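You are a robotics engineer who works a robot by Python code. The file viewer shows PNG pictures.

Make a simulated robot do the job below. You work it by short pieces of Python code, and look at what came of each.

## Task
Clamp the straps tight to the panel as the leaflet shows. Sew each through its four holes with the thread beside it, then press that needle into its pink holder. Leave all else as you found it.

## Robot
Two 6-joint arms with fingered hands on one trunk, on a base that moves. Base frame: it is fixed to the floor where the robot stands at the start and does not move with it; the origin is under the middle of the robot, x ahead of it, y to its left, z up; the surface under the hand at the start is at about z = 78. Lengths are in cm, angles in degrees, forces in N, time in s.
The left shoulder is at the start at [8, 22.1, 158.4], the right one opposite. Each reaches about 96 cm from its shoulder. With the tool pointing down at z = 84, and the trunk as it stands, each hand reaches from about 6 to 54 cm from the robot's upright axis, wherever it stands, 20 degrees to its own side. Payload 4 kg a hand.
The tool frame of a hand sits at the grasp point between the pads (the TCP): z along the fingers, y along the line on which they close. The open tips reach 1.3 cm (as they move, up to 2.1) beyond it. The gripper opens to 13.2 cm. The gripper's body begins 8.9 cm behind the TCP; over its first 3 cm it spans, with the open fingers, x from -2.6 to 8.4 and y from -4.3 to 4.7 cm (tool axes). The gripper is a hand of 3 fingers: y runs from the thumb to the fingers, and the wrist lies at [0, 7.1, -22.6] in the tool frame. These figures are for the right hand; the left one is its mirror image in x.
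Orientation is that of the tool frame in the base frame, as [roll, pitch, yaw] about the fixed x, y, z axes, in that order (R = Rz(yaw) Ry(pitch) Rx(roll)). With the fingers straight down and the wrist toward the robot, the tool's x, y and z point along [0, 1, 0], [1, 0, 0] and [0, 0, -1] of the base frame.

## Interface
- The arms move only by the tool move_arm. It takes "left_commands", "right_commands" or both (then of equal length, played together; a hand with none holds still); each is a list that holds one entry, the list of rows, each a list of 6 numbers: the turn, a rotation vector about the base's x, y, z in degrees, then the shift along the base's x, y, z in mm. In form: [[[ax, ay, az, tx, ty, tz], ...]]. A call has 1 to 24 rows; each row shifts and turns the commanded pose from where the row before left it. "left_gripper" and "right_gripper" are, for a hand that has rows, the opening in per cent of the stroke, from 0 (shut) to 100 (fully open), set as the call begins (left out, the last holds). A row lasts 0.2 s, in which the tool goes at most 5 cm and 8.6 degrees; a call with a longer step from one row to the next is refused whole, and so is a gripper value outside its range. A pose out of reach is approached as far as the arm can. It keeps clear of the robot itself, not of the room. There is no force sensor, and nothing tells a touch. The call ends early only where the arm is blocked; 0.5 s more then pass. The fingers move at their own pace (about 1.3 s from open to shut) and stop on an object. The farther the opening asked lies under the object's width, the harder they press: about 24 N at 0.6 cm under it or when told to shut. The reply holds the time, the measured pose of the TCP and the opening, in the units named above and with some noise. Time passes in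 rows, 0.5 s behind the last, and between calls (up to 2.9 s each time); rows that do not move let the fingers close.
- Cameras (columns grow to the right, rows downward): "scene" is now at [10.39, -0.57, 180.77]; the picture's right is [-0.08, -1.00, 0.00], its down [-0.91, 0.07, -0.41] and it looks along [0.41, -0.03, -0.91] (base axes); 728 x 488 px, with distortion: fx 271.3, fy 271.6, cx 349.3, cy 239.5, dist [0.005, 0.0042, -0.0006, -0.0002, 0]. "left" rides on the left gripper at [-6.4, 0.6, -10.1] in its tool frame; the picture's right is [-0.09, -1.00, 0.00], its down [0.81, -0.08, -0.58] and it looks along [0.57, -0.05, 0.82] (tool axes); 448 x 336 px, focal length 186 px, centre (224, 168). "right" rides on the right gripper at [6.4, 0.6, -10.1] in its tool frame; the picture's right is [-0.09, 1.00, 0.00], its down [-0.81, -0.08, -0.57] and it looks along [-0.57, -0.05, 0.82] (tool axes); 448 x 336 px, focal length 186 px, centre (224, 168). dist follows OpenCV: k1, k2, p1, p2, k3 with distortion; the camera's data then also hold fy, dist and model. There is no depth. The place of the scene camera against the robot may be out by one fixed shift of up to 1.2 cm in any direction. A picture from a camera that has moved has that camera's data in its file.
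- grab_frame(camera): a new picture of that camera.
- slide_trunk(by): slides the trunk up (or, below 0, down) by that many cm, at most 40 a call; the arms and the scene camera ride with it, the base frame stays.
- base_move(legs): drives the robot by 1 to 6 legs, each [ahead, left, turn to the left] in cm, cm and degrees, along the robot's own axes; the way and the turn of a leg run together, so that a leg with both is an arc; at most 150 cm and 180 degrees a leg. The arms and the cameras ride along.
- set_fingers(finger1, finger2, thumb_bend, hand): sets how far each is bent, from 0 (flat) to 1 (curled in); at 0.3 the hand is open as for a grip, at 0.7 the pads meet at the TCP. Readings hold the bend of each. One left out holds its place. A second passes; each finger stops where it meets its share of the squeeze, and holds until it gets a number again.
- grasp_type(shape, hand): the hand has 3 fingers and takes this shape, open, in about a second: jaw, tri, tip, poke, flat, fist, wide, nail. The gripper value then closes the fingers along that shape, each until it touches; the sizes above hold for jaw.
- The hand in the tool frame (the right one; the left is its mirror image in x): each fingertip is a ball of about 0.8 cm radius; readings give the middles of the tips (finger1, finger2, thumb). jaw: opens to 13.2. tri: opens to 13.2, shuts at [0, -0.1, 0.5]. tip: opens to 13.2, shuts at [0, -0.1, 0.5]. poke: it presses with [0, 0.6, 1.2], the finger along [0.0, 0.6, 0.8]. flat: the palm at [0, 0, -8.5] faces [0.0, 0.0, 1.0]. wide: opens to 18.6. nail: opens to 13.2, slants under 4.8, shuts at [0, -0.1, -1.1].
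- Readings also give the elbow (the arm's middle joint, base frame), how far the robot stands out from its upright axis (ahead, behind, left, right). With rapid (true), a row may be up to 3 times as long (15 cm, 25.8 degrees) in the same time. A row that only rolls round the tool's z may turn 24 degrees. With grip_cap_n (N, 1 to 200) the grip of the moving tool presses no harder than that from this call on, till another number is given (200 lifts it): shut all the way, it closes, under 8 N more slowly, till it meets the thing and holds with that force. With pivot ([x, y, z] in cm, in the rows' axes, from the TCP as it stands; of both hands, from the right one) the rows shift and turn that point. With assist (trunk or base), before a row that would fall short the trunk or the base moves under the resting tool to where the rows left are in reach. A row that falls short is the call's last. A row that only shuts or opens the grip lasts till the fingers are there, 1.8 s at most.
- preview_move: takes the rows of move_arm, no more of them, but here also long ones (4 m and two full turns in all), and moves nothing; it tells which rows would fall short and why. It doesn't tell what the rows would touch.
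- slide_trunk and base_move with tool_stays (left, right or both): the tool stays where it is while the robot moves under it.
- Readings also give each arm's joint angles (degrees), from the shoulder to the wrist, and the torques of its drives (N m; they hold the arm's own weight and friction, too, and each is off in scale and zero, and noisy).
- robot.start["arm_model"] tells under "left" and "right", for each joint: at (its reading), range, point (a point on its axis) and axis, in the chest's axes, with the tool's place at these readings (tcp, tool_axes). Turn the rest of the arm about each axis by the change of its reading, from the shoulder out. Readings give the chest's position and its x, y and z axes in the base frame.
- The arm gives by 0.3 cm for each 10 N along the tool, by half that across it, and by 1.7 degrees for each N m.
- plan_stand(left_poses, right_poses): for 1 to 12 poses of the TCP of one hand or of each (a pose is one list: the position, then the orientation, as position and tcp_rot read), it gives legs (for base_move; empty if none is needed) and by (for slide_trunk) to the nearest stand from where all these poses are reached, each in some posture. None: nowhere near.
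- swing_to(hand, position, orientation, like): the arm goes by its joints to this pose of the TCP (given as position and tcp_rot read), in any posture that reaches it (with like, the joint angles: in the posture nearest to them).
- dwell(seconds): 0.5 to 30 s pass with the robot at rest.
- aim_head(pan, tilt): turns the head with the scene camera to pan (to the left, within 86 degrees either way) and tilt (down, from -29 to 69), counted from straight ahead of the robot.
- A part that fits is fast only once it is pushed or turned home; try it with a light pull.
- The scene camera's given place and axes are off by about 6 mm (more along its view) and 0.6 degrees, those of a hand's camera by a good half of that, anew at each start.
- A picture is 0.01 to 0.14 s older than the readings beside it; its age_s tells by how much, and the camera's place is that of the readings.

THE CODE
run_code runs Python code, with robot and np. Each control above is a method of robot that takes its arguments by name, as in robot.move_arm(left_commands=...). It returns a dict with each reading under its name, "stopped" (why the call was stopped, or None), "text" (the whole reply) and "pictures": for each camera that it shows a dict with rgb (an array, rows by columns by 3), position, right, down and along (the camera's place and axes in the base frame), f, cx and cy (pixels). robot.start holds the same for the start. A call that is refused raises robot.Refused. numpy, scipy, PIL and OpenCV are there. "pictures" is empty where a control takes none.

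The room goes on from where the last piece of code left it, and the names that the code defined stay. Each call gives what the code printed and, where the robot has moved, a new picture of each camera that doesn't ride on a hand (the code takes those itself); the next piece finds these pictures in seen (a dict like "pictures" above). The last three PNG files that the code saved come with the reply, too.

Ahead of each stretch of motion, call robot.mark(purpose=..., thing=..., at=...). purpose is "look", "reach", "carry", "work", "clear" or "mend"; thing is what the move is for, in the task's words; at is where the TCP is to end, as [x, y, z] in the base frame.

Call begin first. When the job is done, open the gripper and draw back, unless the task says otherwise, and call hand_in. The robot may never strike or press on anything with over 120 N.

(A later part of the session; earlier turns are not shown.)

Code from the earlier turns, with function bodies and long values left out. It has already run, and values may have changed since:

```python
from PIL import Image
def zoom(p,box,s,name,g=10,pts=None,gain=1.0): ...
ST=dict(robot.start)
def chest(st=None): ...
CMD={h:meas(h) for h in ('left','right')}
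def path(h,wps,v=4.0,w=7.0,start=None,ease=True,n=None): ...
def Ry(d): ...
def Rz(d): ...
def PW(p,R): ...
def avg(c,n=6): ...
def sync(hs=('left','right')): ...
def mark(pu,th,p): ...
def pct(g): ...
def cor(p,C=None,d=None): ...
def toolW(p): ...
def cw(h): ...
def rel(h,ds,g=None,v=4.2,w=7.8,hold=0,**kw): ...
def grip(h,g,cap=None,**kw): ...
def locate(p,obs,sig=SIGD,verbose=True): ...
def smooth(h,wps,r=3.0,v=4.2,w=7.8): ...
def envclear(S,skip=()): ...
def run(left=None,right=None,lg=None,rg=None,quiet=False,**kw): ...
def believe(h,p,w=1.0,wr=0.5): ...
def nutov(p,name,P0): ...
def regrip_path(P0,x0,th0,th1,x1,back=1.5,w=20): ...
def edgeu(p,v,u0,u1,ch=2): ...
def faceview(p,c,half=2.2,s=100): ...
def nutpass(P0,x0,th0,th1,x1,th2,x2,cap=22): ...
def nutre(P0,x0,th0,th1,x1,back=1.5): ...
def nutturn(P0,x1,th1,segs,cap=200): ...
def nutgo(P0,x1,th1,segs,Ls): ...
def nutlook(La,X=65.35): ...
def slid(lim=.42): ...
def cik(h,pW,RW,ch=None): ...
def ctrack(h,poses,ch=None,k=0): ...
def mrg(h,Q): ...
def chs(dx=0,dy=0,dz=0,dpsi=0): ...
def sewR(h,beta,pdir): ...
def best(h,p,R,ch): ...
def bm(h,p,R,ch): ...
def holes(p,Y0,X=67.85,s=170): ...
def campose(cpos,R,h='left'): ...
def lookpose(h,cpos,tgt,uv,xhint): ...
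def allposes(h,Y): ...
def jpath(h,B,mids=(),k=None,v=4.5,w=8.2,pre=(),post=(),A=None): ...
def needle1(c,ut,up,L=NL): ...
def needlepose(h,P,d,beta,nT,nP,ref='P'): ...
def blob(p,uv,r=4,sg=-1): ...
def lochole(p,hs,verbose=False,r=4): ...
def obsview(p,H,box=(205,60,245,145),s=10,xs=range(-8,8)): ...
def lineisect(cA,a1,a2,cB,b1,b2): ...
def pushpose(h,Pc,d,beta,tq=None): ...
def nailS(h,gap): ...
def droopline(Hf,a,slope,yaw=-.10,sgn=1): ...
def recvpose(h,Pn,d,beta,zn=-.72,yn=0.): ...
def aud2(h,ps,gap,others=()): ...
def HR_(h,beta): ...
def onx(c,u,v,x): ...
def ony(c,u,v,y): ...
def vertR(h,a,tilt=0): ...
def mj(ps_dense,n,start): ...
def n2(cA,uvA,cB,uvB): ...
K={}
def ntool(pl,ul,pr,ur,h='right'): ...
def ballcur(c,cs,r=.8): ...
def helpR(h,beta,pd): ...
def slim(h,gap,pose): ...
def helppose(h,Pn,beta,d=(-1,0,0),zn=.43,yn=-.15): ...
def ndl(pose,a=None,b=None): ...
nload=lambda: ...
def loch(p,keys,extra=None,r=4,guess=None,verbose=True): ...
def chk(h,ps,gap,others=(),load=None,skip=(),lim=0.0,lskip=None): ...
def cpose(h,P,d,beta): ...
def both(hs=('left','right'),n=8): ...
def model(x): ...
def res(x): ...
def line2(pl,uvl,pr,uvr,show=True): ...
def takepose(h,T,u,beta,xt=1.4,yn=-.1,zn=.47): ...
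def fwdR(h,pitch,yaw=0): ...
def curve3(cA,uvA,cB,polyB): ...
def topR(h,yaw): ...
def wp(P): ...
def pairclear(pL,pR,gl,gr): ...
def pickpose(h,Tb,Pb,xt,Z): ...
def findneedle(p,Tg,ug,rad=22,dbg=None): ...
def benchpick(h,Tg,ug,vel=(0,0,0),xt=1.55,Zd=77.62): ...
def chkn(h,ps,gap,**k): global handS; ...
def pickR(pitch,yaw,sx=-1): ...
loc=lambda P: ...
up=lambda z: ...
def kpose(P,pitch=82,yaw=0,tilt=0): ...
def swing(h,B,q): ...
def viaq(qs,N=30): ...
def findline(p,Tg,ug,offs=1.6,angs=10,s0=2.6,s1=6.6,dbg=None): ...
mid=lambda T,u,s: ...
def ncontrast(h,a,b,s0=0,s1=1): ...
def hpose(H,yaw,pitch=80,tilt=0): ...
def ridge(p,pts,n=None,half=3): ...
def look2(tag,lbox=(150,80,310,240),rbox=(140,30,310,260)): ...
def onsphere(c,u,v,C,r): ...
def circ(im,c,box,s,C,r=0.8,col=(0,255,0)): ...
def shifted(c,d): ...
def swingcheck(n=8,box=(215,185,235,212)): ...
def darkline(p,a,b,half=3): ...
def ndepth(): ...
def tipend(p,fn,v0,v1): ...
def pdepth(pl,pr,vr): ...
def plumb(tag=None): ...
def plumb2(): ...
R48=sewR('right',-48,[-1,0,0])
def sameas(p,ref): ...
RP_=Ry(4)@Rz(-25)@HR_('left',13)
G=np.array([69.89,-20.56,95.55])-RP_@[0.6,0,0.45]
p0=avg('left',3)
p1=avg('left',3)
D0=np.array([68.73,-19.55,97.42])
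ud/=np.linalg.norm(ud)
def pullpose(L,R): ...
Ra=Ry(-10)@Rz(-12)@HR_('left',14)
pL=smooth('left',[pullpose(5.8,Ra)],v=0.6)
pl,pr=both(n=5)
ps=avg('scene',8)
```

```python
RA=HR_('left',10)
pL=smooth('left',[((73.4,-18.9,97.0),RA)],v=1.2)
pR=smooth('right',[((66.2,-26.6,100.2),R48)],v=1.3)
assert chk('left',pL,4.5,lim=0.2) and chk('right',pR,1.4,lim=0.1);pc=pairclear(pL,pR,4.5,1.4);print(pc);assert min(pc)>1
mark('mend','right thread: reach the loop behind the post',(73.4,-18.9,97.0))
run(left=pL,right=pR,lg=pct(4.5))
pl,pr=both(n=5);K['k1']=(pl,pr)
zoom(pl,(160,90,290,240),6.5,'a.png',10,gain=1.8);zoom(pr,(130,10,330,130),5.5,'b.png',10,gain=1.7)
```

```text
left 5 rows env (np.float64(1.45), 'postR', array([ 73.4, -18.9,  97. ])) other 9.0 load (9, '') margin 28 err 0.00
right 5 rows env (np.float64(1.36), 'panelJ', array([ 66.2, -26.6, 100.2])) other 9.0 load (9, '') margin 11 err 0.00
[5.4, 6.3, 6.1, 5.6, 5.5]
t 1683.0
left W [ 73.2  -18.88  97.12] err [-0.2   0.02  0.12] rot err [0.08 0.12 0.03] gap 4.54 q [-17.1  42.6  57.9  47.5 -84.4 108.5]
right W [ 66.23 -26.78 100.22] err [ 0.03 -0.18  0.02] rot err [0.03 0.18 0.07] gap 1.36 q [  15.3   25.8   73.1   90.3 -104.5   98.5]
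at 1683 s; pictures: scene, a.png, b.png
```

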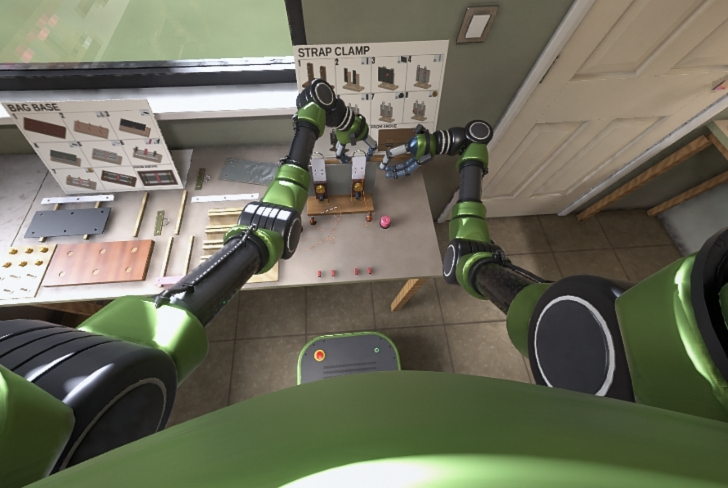

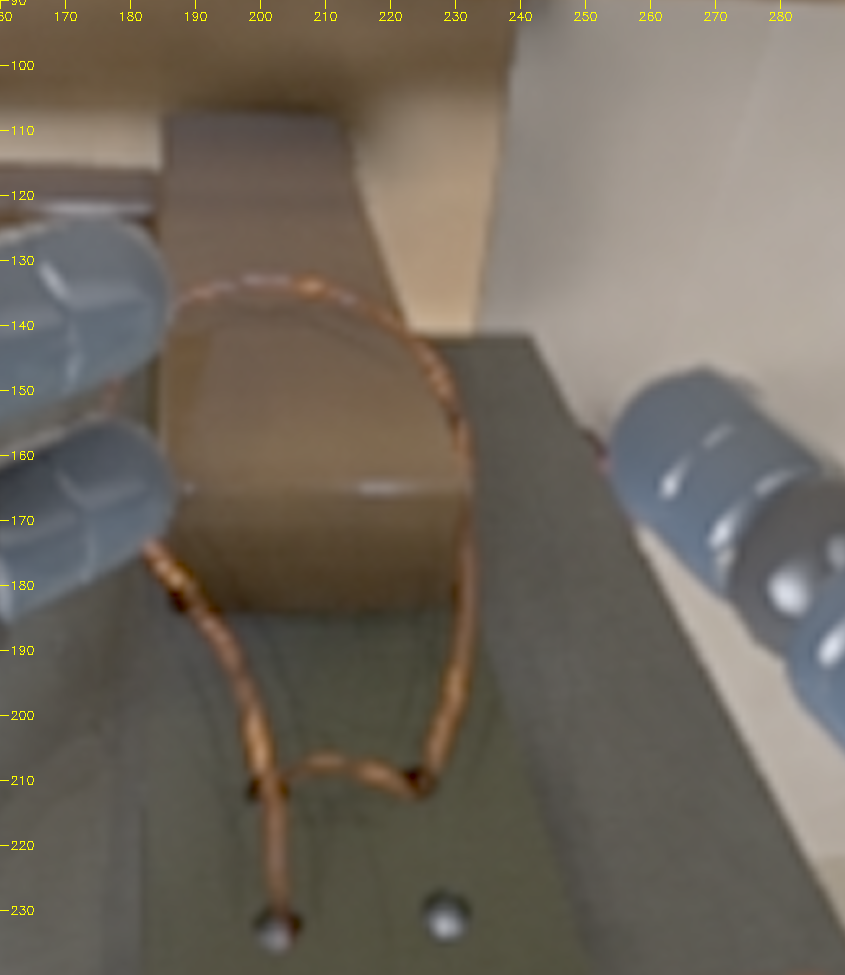

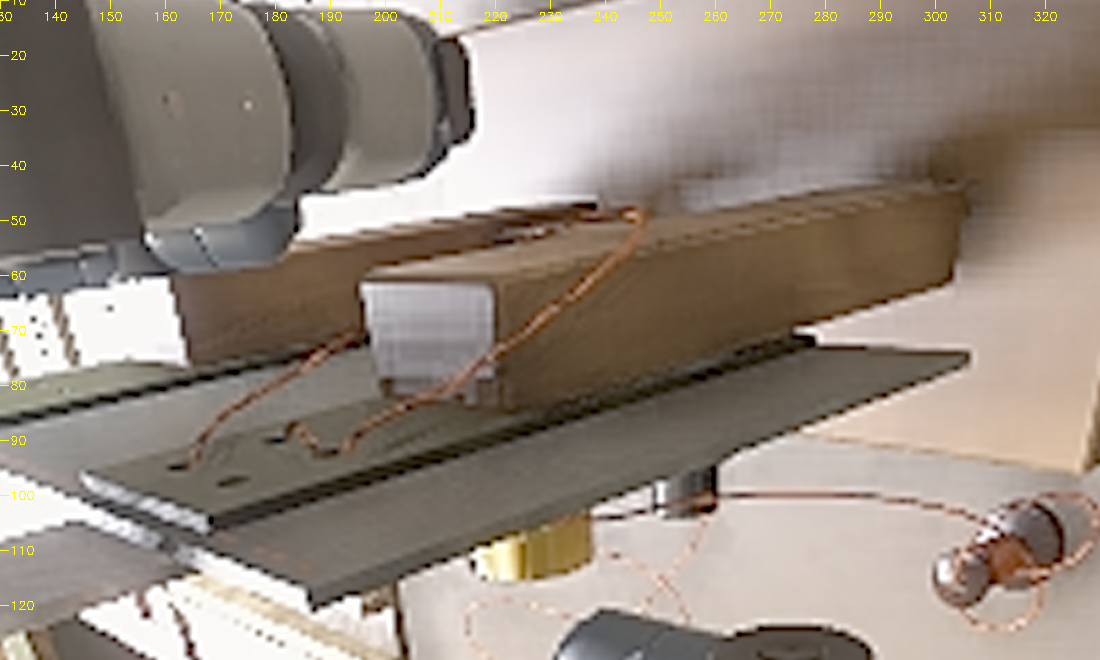

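```python
o=loch(pl,['bRb','bRd','bRa'],guess=[(228.5,231.3),(224.3,210.3),(202.7,233)],r=3,extra={'RpB_R':(232,165.3),'bRc':(201,211.3)})
cl=cor(pl);print(toolW(pl)[0])
pr['d']=np.zeros(6);locate(pr,{'RpB_R':(219.8,61.7),'RpB_L':(195.7,61.5),'bRb':(172,97.3),'bRa':(162.3,95),'bRc':(180.3,90),'RpF_R':(221,83.5)});cr=cor(pr)
A1=curve3(cl,[(202.5,222),(200,203),(196,192),(190,182),(183,174)],cr,[(165,93),(170,85),(183,77),(196,70),(206,65)])
A2=curve3(cl,[(187,137),(200,133),(215,136),(225,144),(231,160),(232,185)],cr,[(215,57),(222,54),(235,50),(246,49),(240,58),(228,68),(213,80),(195,88)])
print([onx(cl,177,152,x).round(2) for x in (70,70.4,70.8)])
```

```text
locate [ 0.07  0.12  0.02 -0.15 -0.04 -0.08] res px [-0.1  0.7 -0.2 -0.1 -1.2 -0.2  1.8 -0.4  0.1 -0.1]
[ 73.29 -18.76  97.14]
locate [ 0.03 -0.19  0.02 -0.13  0.14 -0.18] res px [ 0.8 -0.1  0.8 -0.3 -1.1 -0.1 -0.3 -0.4 -1.6  0.1  1.9  2.2]
[ 68.99 -17.67  98.64] 0.1
[ 69.56 -17.58  97.33] 0.1
[ 69.75 -17.34  96.32] 0.1
[ 69.86 -16.91  95.21] 0.1
[ 69.91 -16.35  94.17] 0.1
[ 71.07 -16.79  89.45] 0.1
[ 71.19 -18.17  88.72] 0.1
[ 71.31 -19.65  89.65] 0.4
[ 71.08 -20.5   90.97] 0.1
[ 71.25 -20.43  94.14] 0.1
[ 69.41 -20.49  95.3 ] 0.3
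[array([ 70.  , -15.77,  90.63]), array([ 70.4 , -15.81,  91.31]), array([ 70.8 , -15.84,  91.98])]
at 1683 s; pictures: none, as the robot has not moved
```

```python
def fpose(F,R,gap): return np.array(F,float)-R@[1.2,gap/2+.82,.48],R
for be in (15,22,28):
  for pit in (3,6,9):
    for yaw in (0,-8):
        R_=Ry(pit)@Rz(yaw)@HR_('left',be);g=6.0
        a=fpose((69.5,-14.3,90.7),R_,g);b=fpose((69.48,-16.03,90.7),R_,g)
        S=slim('left',g,b);S=S[np.linalg.norm(S[:,:3]-[69.48,-16.03,90.7],axis=1)>1.0]
        print(be,pit,yaw,[(round(e[0],2),e[1]) for e in (envclear(slim('left',g,a)),envclear(S))],best('left',*b,chest())[:36])
```

```text
15 3 0 [(np.float64(0.09), 'panelJ'), (np.float64(0.0), 'strapR')] [-16, 40, 52, 54, -80, 103] m34 | [-
15 3 -8 [(np.float64(-0.01), 'strapR'), (np.float64(-0.03), 'strapR')] [-16, 43, 46, 56, -85, 96] m29 | [-1
15 6 0 [(np.float64(0.18), 'postR'), (np.float64(0.24), 'panelJ')] [-16, 43, 47, 55, -81, 103] m34 | [-
15 6 -8 [(np.float64(0.23), 'panelJ'), (np.float64(0.3), 'postR')] [-16, 46, 40, 56, -85, 96] m29 | [-1
15 9 0 [(np.float64(0.2), 'postR'), (np.float64(0.31), 'panelJ')] [-16, 46, 41, 56, -81, 103] m34 | [-
15 9 -8 [(np.float64(0.23), 'panelJ'), (np.float64(0.28), 'postR')] [-16, 50, 32, 57, -85, 94] m29 | [-1
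22 3 0 [(np.float64(-0.11), 'postR'), (np.float64(-0.29), 'ring2L')] [-14, 38, 53, 62, -80, 100] m34 | [-
22 3 -8 [(np.float64(-0.02), 'postR'), (np.float64(0.2), 'strapR')] [-14, 43, 45, 63, -86, 93] m29 | [-1
22 6 0 [(np.float64(-0.09), 'postR'), (np.float64(0.22), 'panelJ')] [-14, 41, 48, 62, -81, 100] m34 | [-
22 6 -8 [(np.float64(-0.02), 'postR'), (np.float64(0.3), 'postR')] [-14, 46, 39, 63, -86, 92] m29 | [-1
22 9 0 [(np.float64(-0.04), 'postR'), (np.float64(0.28), 'panelJ')] [-14, 44, 42, 63, -81, 100] m33 | [-
22 9 -8 [(np.float64(-0.02), 'postR'), (np.float64(0.28), 'postR')] [-14, 50, 31, 64, -86, 91] m28 | [-1
28 3 0 [(np.float64(-0.44), 'postR'), (np.float64(-0.06), 'ring1L')] [-12, 38, 52, 68, -80, 96] m34 | [-1
28 3 -8 [(np.float64(-0.35), 'postR'), (np.float64(0.31), 'postR')] [-12, 43, 43, 69, -86, 89] m28 | [-1
28 6 0 [(np.float64(-0.36), 'postR'), (np.float64(0.2), 'panelJ')] [-12, 40, 47, 68, -81, 97] m34 | [-1
28 6 -8 [(np.float64(-0.35), 'postR'), (np.float64(0.3), 'postR')] [-12, 46, 36, 69, -87, 89] m28 | [-1
28 9 0 [(np.float64(-0.24), 'postR'), (np.float64(0.25), 'panelJ')] [-12, 43, 42, 69, -81, 97] m33 | [-1
28 9 -8 [(np.float64(-0.35), 'postR'), (np.float64(0.28), 'postR')] [-12, 50, 27, 70, -86, 88] m25 | [-1
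at 1683 s; pictures: none, as the robot has not moved
```

```python
believe('left',pl)
RK=Ry(6)@HR_('left',15);g=6.6
pL=smooth('left',[fpose((70.3,-14.2,95.2),RK,g),fpose((69.5,-14.3,90.6),RK,g),fpose((69.5,-16.0,90.6),RK,g)],r=0.6,v=1.1)
print([round(envclear(slim('left',g,wp(x)))[0],2) for x in pL]);pc=pairclear(pL,[CMD['right']],g,1.4);print(pc);assert min(pc)>0.8
assert chk('left',pL,g,lim=-0.3)
mark('mend','right thread: hook the rear loop',wp(pL[-1])[0])
run(left=pL+[pL[-1]],lg=pct(g))
pl,pr=both(n=5);K['k2']=(pl,pr)
zoom(pl,(140,110,270,270),6,'a.png',10,gain=1.9);zoom(pr,(130,10,330,130),5.5,'b.png',10,gain=1.7);print(ST['left_fingertips'])
```

```text
[np.float64(1.8), np.float64(1.4), np.float64(0.91), np.float64(0.74), np.float64(0.57), np.float64(0.4), np.float64(0.24), np.float64(0.23), np.float64(-0.1)]
[5.0, 4.7, 4.5, 4.3, 4.3, 4.2, 4.0, 3.4, 3.1]
left 9 rows env (np.float64(-0.1), 'postR', array([ 70.9, -19.9,  92. ])) other 9.0 load (9, '') margin 29 err 0.00
t 1685.3
left W [ 70.84 -20.04  92.08] err [-0.01 -0.19  0.08] rot err [ 0.12 -0.06  0.35] gap 6.65 q [-16.6  41.4  49.6  54.3 -80.6 104.7]
[[-1.19, 4.13, 0.56], [1.23, 4.36, 0.48], [-0.07, -4.24, 0.36]]
at 1685 s; pictures: scene, a.png, b.png
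```

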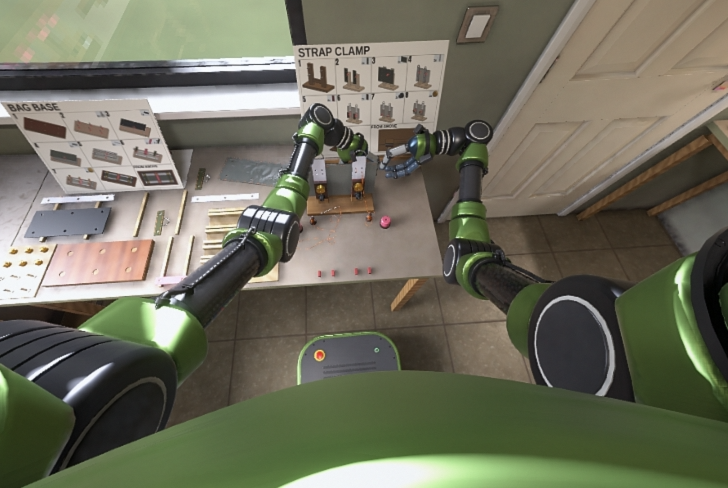

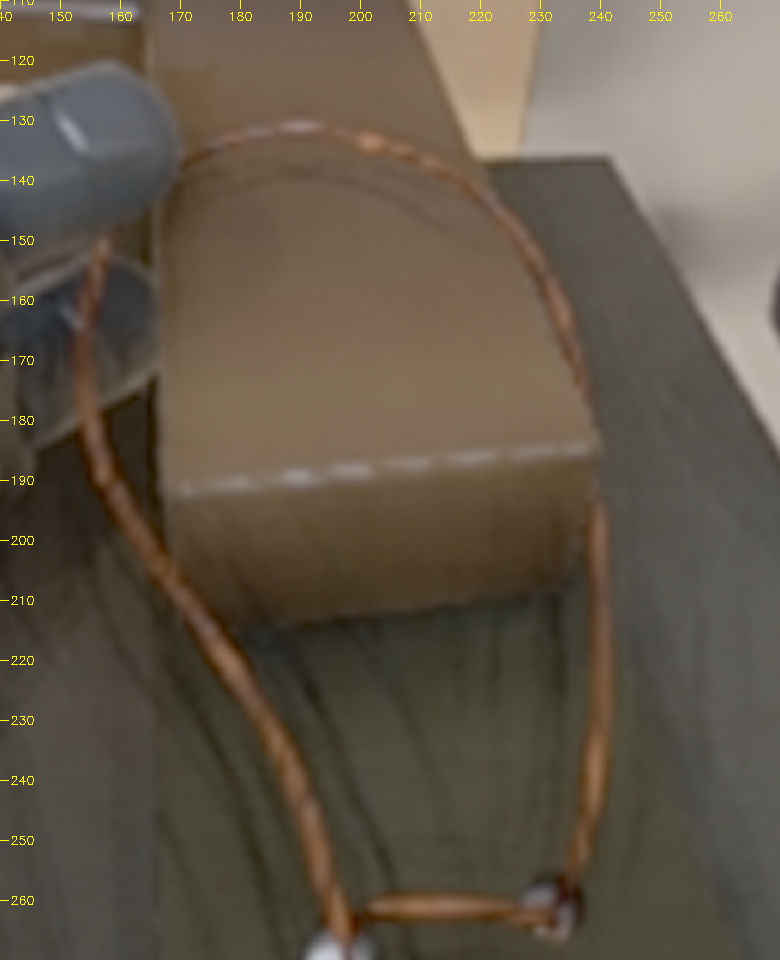

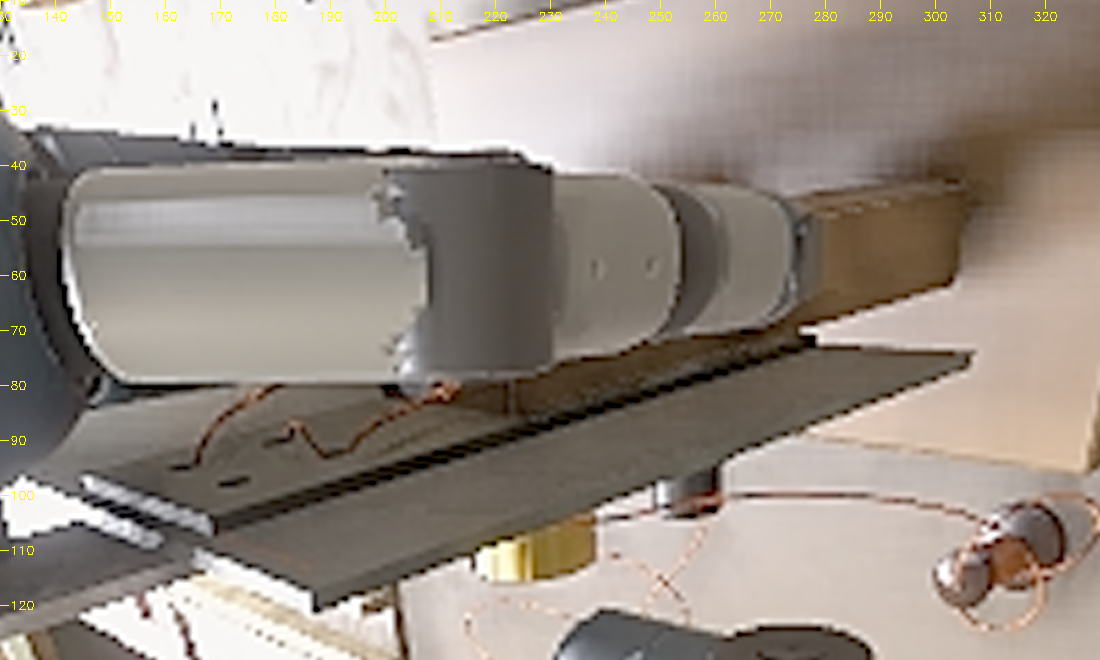

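```python
pL=smooth('left',[fpose((71.0,-16.1,90.7),RK,g),fpose((71.75,-16.7,91.0),RK,g),fpose((71.8,-17.1,91.8),RK,g)],r=0.4,v=0.6)
print([round(envclear(slim('left',g,wp(x)))[0],2) for x in pL])
mark('mend','right thread: lift the rear loop off the post',(74,-21,98))
run(left=pL,quiet=True)
p0=avg('left',2)
p,R=cw('left');RK2=Ry(-2)@HR_('left',15)
pL=smooth('left',[(p+[0.1,0.5,1.6],RK),((73.9,-20.6,98.0),RK2)],r=1,v=0.9)
print([round(envclear(slim('left',0,wp(x)))[0],2) for x in pL])
run(left=pL,lg=0,grip_cap_n=5)
pl,pr=both(n=4);K['k3']=(pl,pr)
Image.fromarray(np.hstack([zoom(p0,(130,110,250,250),5,None,10,gain=1.9),zoom(pl,(160,110,280,250),5,None,10,gain=1.9)])).save('a.png');zoom(pr,(130,10,330,130),5.5,'b.png',10,gain=1.7);print(ST['left_fingertips'])
```

```text
[np.float64(-0.12), np.float64(-0.16), np.float64(-0.22), np.float64(-0.17), np.float64(0.1), np.float64(0.18), np.float64(0.2)]
[np.float64(0.31), np.float64(0.37), np.float64(0.51), np.float64(0.96), np.float64(1.59), np.float64(2.3), np.float64(2.67)]
t 1690.1
left W [ 73.67 -20.76  97.91] err [-0.23 -0.16 -0.09] rot err [0.09 0.11 0.09] gap 1.54 q [-17.3  42.2  58.3  51.8 -81.7 106.4]
[[-1.11, 1.59, 0.53], [1.22, 1.56, 0.48], [-0.08, -1.6, 0.47]]
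at 1690 s; pictures: scene, a.png, b.png
```

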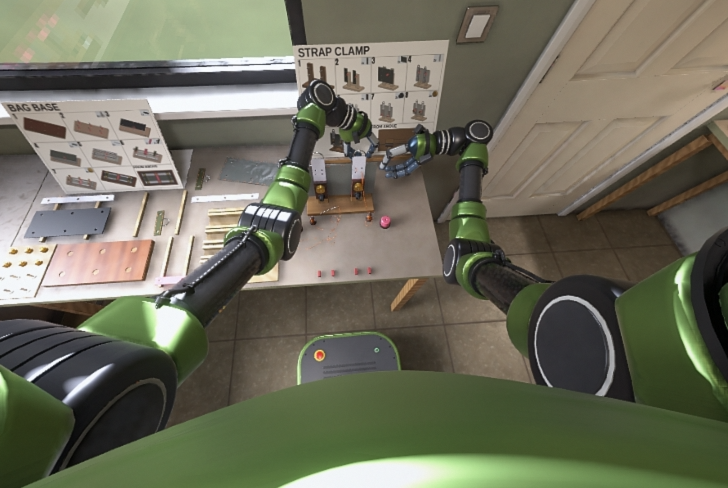

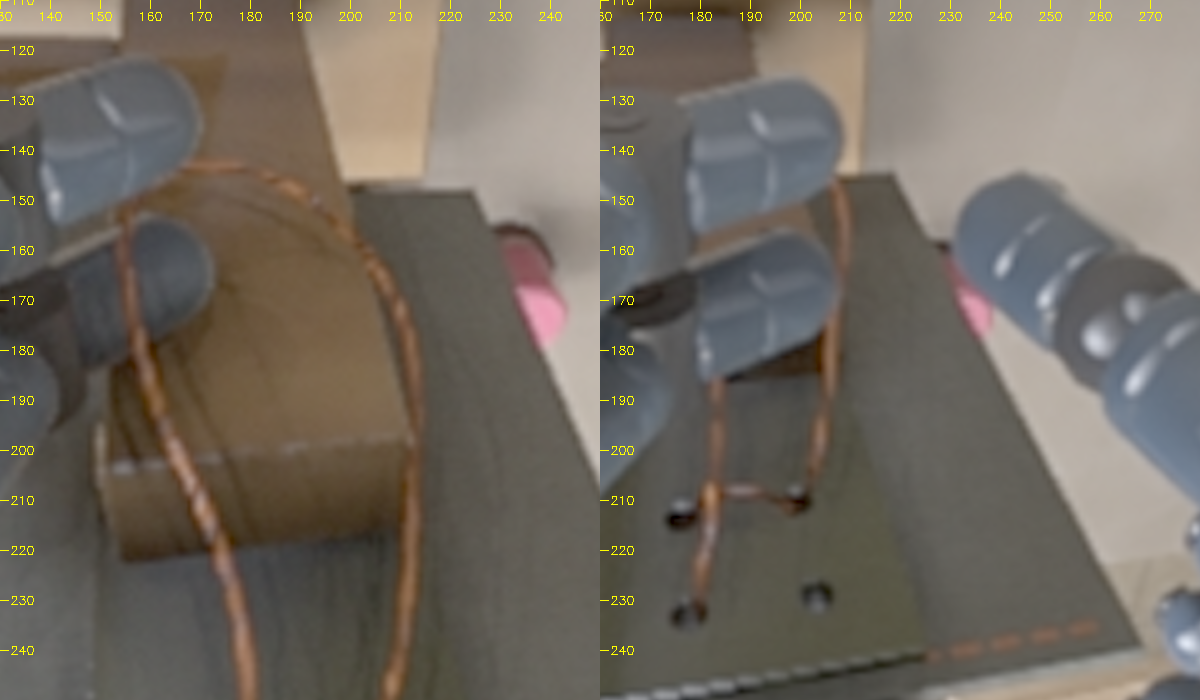

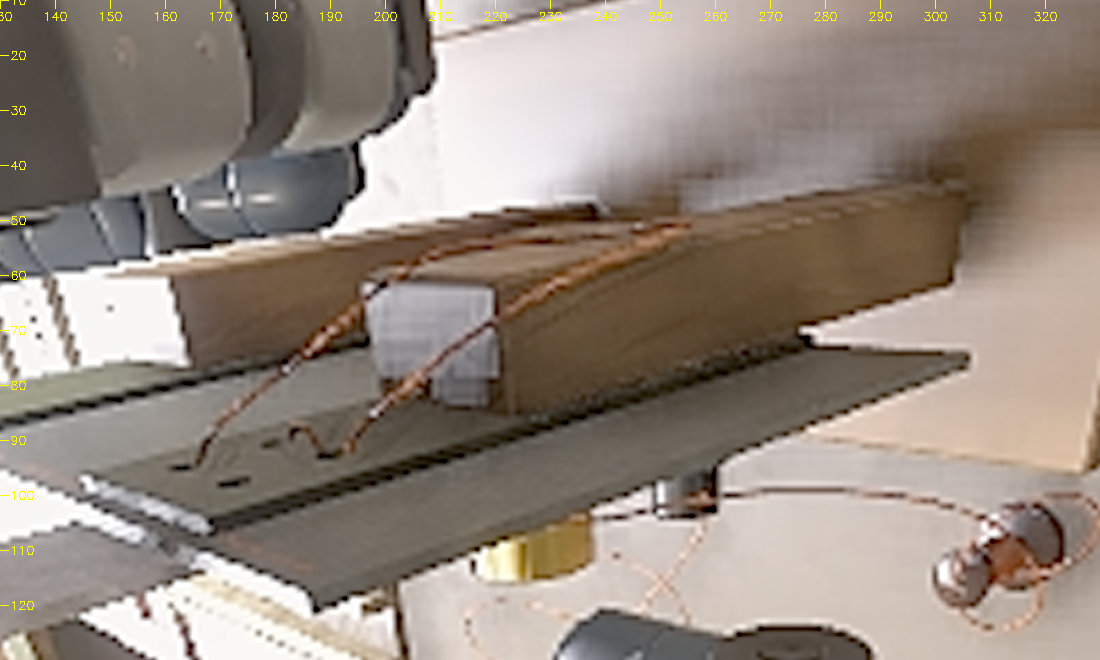

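```python
o=loch(pl,['bRb','bRd','bRa','bRc'],guess=[(203.3,229.2),(199,210),(177.5,233),(176,212.7)],r=3)
cl=cor(pl);print(toolW(pl)[0])
pr['d']=K['k1'][1]['d'];cr=cor(K['k1'][1])
A1=curve3(cl,[(180.5,222),(182,208),(183,197),(183.3,186)],cr,[(165,93),(170,85),(183,76),(196,65),(203,59.5),(215,55),(230,53)])
A2=curve3(cl,[(203,203),(205,190),(206,175),(208.5,160),(207,146)],cr,[(194,91),(198,84),(207,78),(220,68),(235,59),(252,51.5)])
print([ony(cr,*uv,-18.35).round(2) for uv in ((189,71),(196,65),(203,59.5))])
```

```text
locate [ 0.02  0.15 -0.04 -0.04 -0.04 -0.07] res px [-0.5  0.6 -0.2 -0.   0.1 -0.   0.2 -0.8]
[ 73.68 -20.61  97.87]
[ 69.13 -17.9   98.65] 0.1
[ 69.63 -18.09  97.79] 0.2
[ 69.93 -18.24  96.94] 0.2
[ 70.32 -18.35  96.09] 0.1
[ 68.93 -19.84  96.84] 0.1
[ 69.53 -20.15  95.94] 0.2
[ 70.1  -20.47  94.58] 0.2
[ 70.69 -20.98  93.01] 0.1
[ 71.08 -21.23  90.88] 0.0
[array([ 70.26, -18.35,  96.24]), array([ 70.63, -18.35,  95.35]), array([ 70.97, -18.35,  94.43])]
at 1690 s; pictures: none, as the robot has not moved
```

```python
believe('left',pl)
RH=Ry(3)@HR_('left',10);g=1.6
pL=smooth('left',[fpose((72.4,-16.1,96.9),RH,g),fpose((69.75,-16.1,96.2),RH,g),fpose((69.6,-16.5,95.25),RH,g),fpose((69.6,-17.9,95.22),RH,g)],r=0.5,v=0.9)
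print([round(envclear(slim('left',g,wp(x)))[0],2) for x in pL]);pc=pairclear(pL,[CMD['right']],g,1.4);print(min(pc));assert min(pc)>0.8
assert chk('left',pL,g,lim=-0.3)
mark('mend','right thread: hook the rear loop',wp(pL[-1])[0])
run(left=pL,lg=pct(g),grip_cap_n=10,quiet=True)
p0=avg('left',2)
grip('left',0,cap=10)
p1=avg('left',2)
K['k4']=(p0,p1)
Image.fromarray(np.hstack([zoom(p,(170,110,270,240),6,None,10,gain=1.9) for p in (p0,p1)])).save('a.png')
```

```text
[np.float64(2.25), np.float64(2.22), np.float64(2.19), np.float64(2.07), np.float64(1.57), np.float64(1.0), np.float64(0.25), np.float64(0.06), np.float64(0.03), np.float64(0.01)]
3.4
left 10 rows env (np.float64(0.01), 'stripR', array([ 70.8, -19.4,  95.9])) other 9.0 load (9, '') margin 27 err 0.01
t 1694.1 gap 0.01 [[-1.17, 0.37, 0.75], [1.24, 0.5, 0.62], [0.0, -0.42, 0.52]] [0.71, 0.71, 0.7]
at 1694 s; pictures: scene, a.png
```

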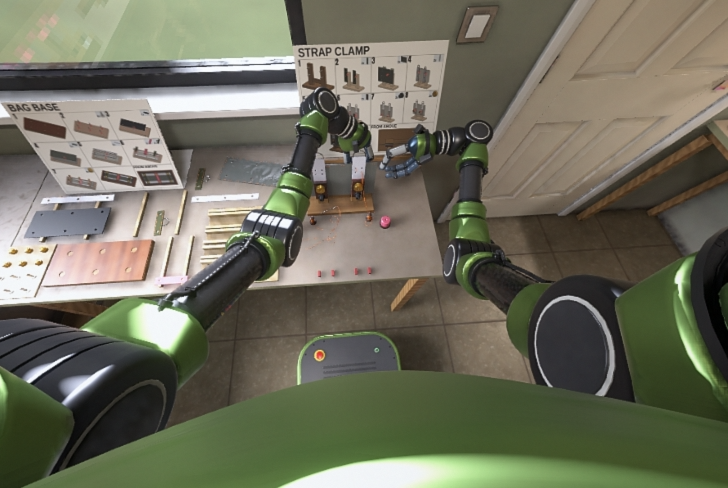

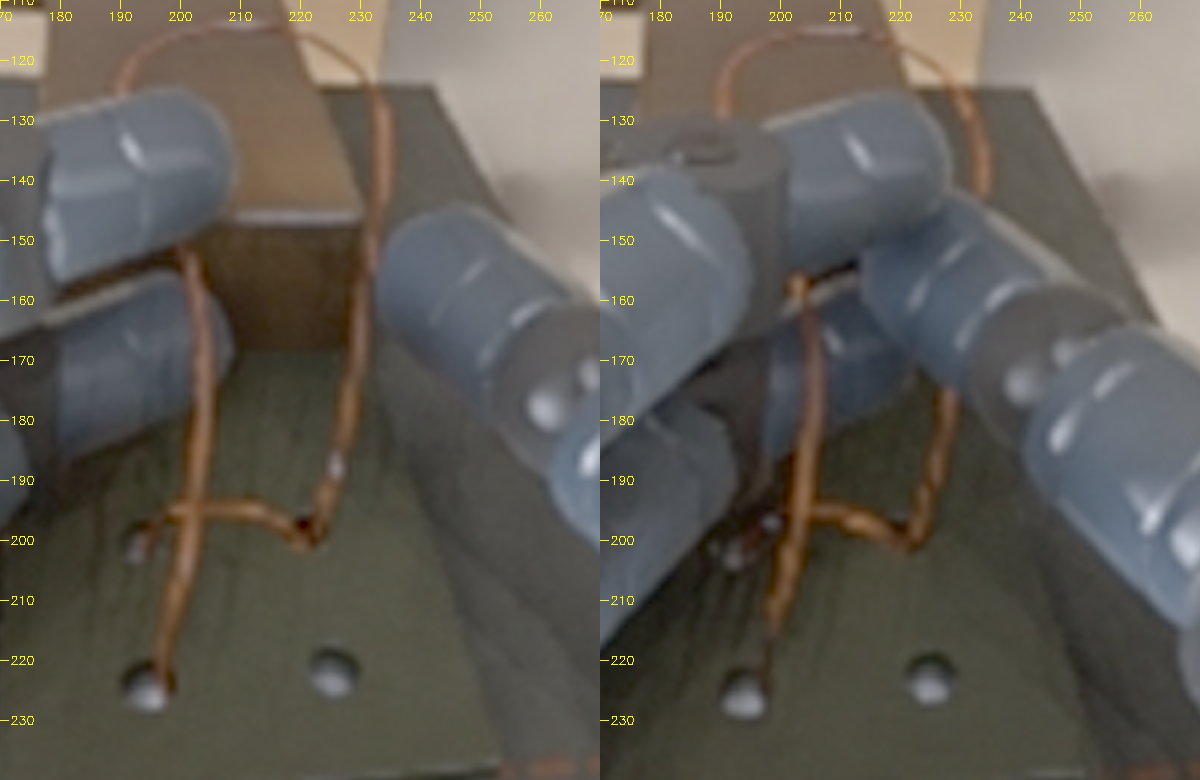

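```python
H0=np.array([68.73,-18.6,98.3]);ud=np.array([0.885,-0.37,0.28]);ud/=np.linalg.norm(ud)
def pulley(L,pit): return fpose(H0+L*ud,Ry(pit)@HR_('left',15),-0.8)
for L,pit in ((10,-28),(13,-40),(15,-45),(15.5,-45)): print(L,pulley(L,pit)[0].round(1),envclear(slim('left',0,pulley(L,pit))),best('left',*pulley(L,pit),chest())[:36])
pL=smooth('left',[pulley(3.5,-3),pulley(10.8,-30)],r=2,v=1.0)
pR=smooth('right',[((60.4,-25.0,101.0),R48)],v=1.0)
assert chk('left',pL,0,lim=-0.05) and chk('right',pR,1.4,lim=0.1);pc=pairclear(pL,pR,0,1.4);print(min(pc));assert min(pc)>1
mark('mend','right thread: draw the needle back through hole d',pulley(15,-45)[0])
run(left=pL,right=pR)
pl,pr=both(n=4);K['k5']=(pl,pr)
zoom(pl,(160,110,280,250),5,'a.png',10,gain=1.8);zoom(pr,(150,0,350,110),5.5,'b.png',10,gain=1.6)
```

```text
10 [ 78.4 -22.6 102.2] (np.float64(2.2239373674622707), 'leaf') [-20, 37, 70, 47, -70, 93] m45 | [-2
13 [ 80.8 -23.7 103.2] (np.float64(0.8243505626465419), 'leaf') [-21, 36, 70, 47, -61, 83] m54 | [-2
15 [ 82.5 -24.4 103.8] (np.float64(-0.20728551352488656), 'leaf') [-22, 37, 68, 48, -57, 77] m58 | [-2
15.5 [ 82.9 -24.6 103.9] (np.float64(-0.5146830377802174), 'leaf') [-22, 38, 66, 49, -56, 77] m58 | [-2
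left 13 rows env (np.float64(0.1), 'stripR', array([ 71. , -19.5,  96.1])) other 9.0 load (9, '') margin 30 err 0.01
right 8 rows env (np.float64(1.53), 'panelJ', array([ 66. , -26.5, 100.2])) other 9.0 load (9, '') margin 11 err 0.00
4.0
t 1697.4
left W [ 79.08 -23.02 102.59] err [ 0.03 -0.14  0.17] rot err [0.04 0.1  0.02] gap 0.01 q [-20.4  37.   70.7  46.6 -68.2  91.8]
right W [ 60.3  -25.17 100.97] err [-0.1  -0.17 -0.03] rot err [0.22 0.23 0.09] gap 1.36 q [  15.1   16.1   88.7   91.8 -104.2  104.7]
at 1698 s; pictures: scene, a.png, b.png
```

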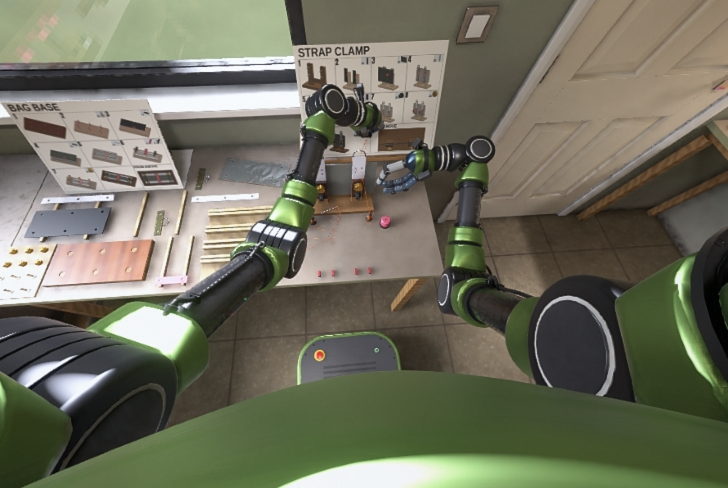

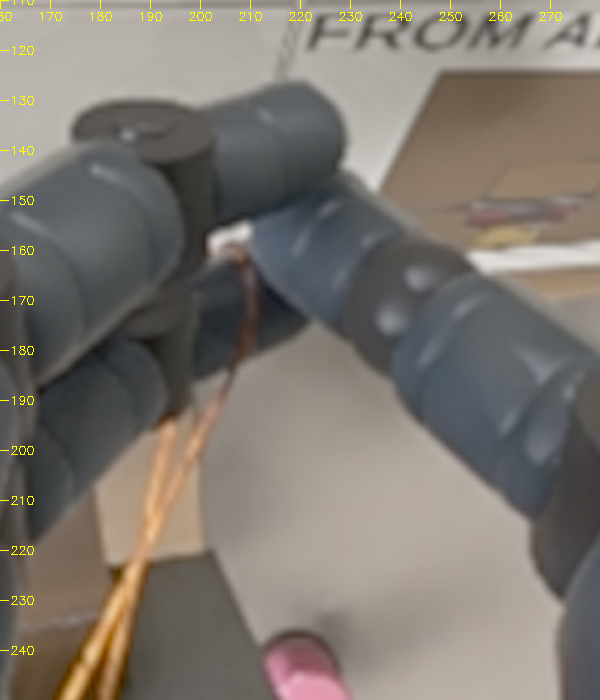

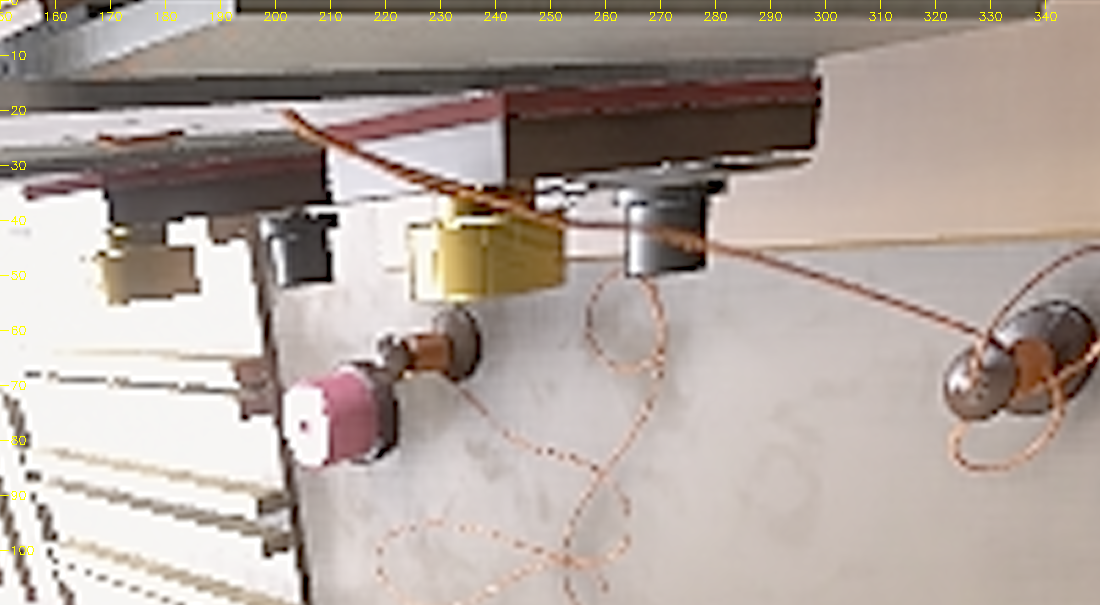

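```python
pr=avg('right',14);pl=avg('left',8);K['k6']=(pl,pr)
zoom(pr,(215,12,305,60),13,'b.png',5,gain=1.7);zoom(pl,(130,180,250,320),7,'a.png',10,gain=1.7)
zoom(pr,(290,20,400,110),8,'c.png',10,gain=1.5)
```

```text
at 1701 s; pictures: b.png, a.png, c.png
```

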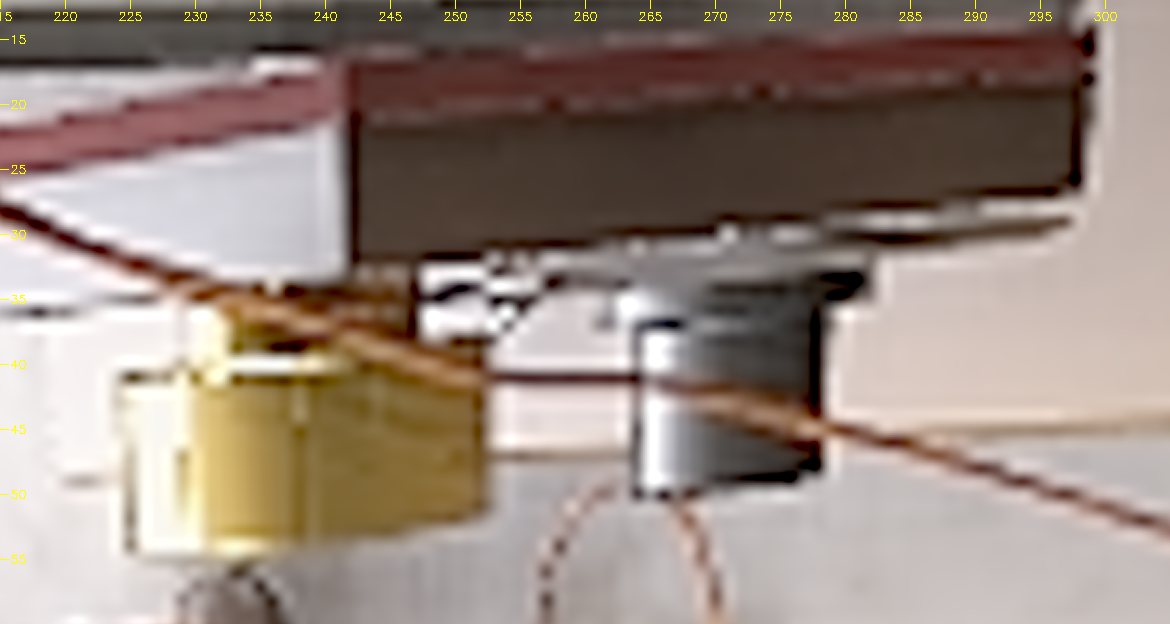

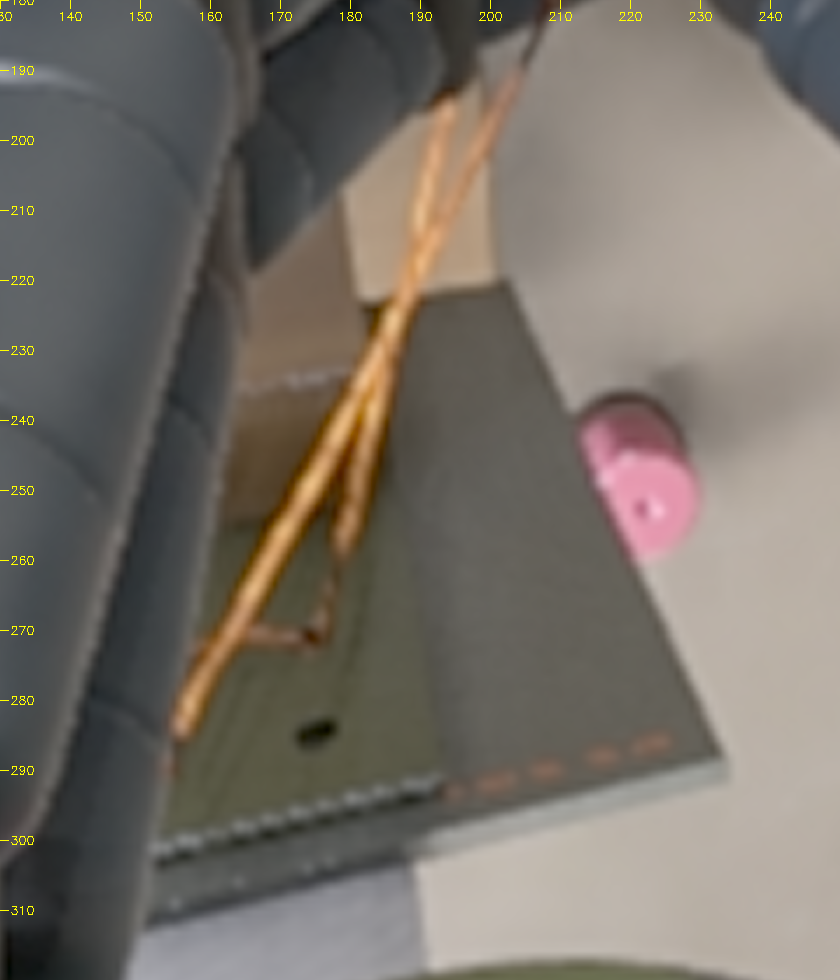

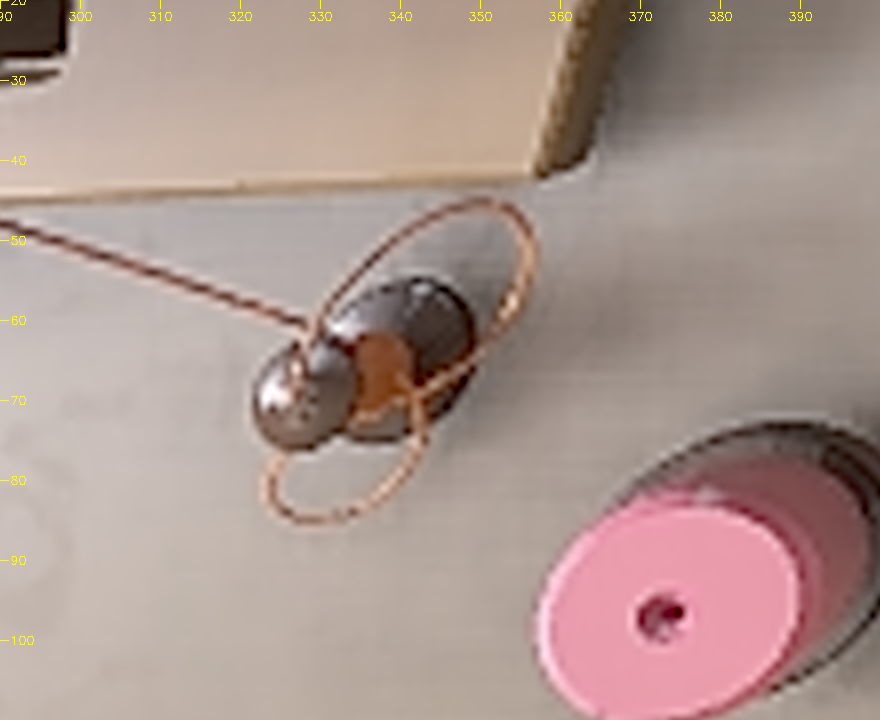

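```python
pL=smooth('left',[pulley(12.0,-36)],v=0.35);assert chk('left',pL,0,lim=0.2)
run(left=pL)
pl,pr=both(n=4);K['k7']=(pl,pr)
zoom(pl,(130,140,250,320),4,'a.png',10,gain=1.7);zoom(pr,(170,0,370,110),5.5,'b.png',10,gain=1.6)
```

```text
left 5 rows env (np.float64(1.29), 'leaf', array([ 80. , -23.3, 102.8])) other 9.0 load (9, '') margin 47 err 0.01
t 1705.1
left W [ 79.82 -23.54 102.74] err [-0.17 -0.21 -0.09] rot err [-0.18  0.31  0.07] gap 0.01 q [-21.   35.6  71.8  46.5 -64.   87.2]
at 1705 s; pictures: scene, a.png, b.png
```

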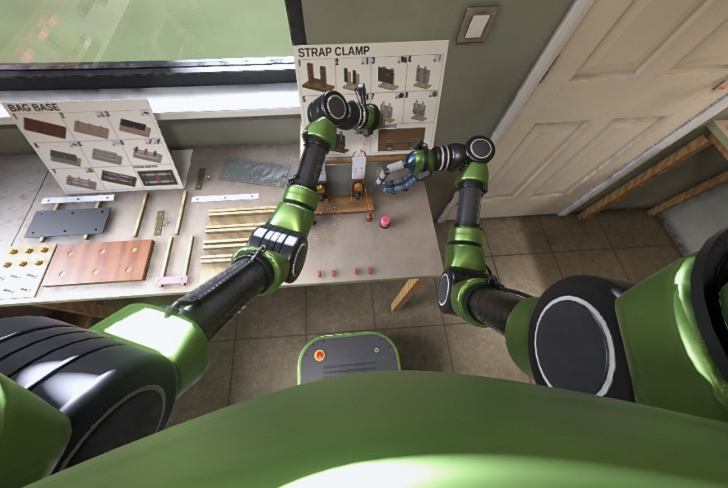

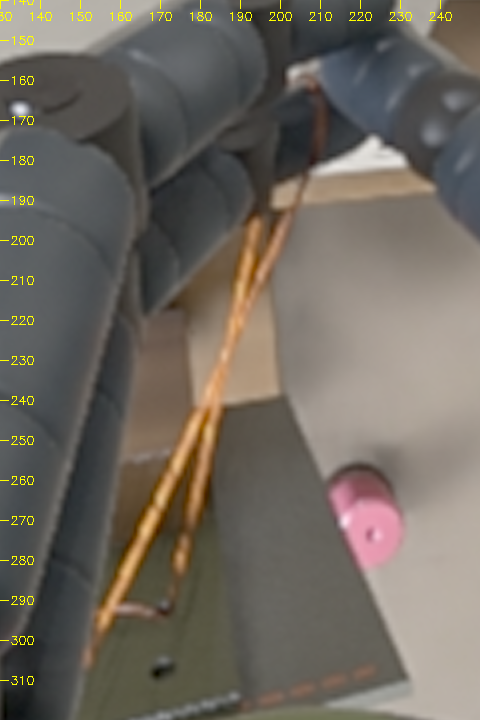

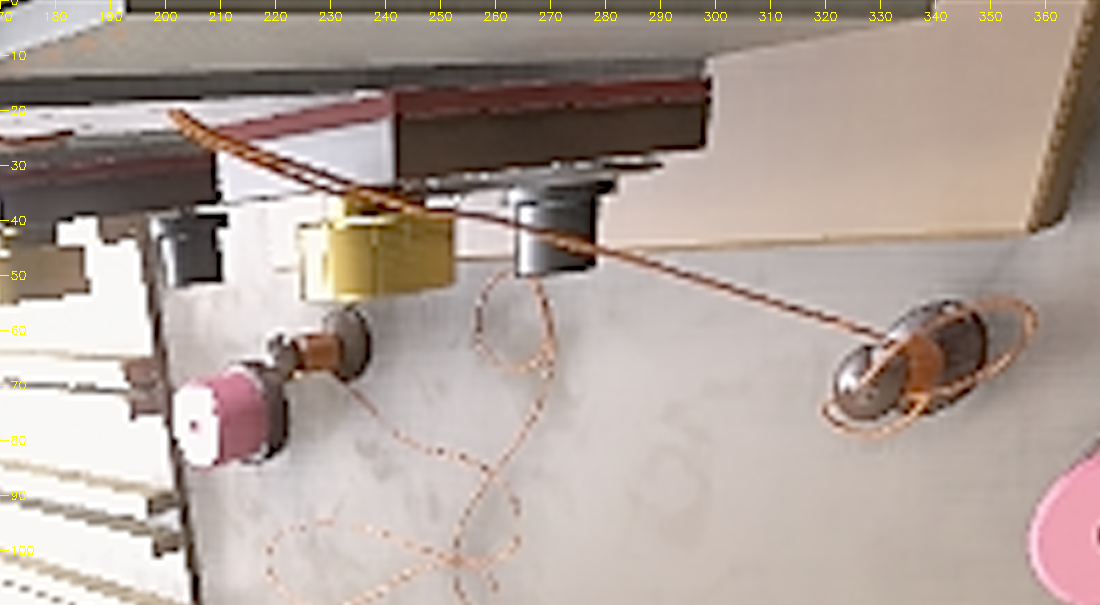

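```python
def pul2(L,pit=-42,dy=-4.6,cl=0.7):
    from scipy.optimize import brentq
    def P(a): 
        r=np.sqrt(L*L-dy*dy);return fpose(H0+[r*np.cos(a),dy,r*np.sin(a)],Ry(pit)@HR_('left',15),-0.8)
    a=brentq(lambda a:envclear(slim('left',0,P(a)))[0]-cl,0.15,1.0);return P(a)
for L in (14.5,17,19,21,23):
    x=pul2(L);f=x[0]+x[1]@[1.2,.42,.48];d=f-[68.73,-19.47,97.44];print(L,x[0].round(1),np.degrees(np.arccos(d[0]/np.linalg.norm(d))).round(0),best('left',*x,chest())[:36])
pL=smooth('left',[pul2(14.8)],v=0.4);assert chk('left',pL,0,lim=0.2)
run(left=pL)
pl,pr=both(n=4);K['k8']=(pl,pr)
zoom(pl,(130,140,250,336),4,'a.png',10,gain=1.7);zoom(pr,(170,0,370,110),5.5,'b.png',10,gain=1.6)
```

```text
14.5 [ 81.9 -23.5 104.8] 29.0 [-21, 37, 70, 47, -61, 81] m54 | [-2
17 [ 83.5 -23.5 107.5] 34.0 [-20, 41, 68, 47, -62, 82] m52 | [-2
19 [ 84.8 -23.5 109.5] 36.0 [-20, 44, 66, 47, -63, 83] m51 | [-2
21 [ 85.9 -23.5 111.4] 39.0 [-20, 47, 64, 47, -64, 83] m50 | [-2
23 [ 87.  -23.5 113.3] 40.0 [-19, 49, 62, 47, -65, 84] m50 | [-1
left 9 rows env (np.float64(0.7), 'leaf', array([ 82.1, -23.5, 105.1])) other 9.0 load (9, '') margin 51 err 0.01
t 1710.5
left W [ 82.09 -23.55 105.27] err [-0.06 -0.07  0.15] rot err [-0.17  0.38 -0.07] gap 0.01 q [-21.   36.9  71.2  46.8 -61.2  82.6]
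at 1711 s; pictures: scene, a.png, b.png
```

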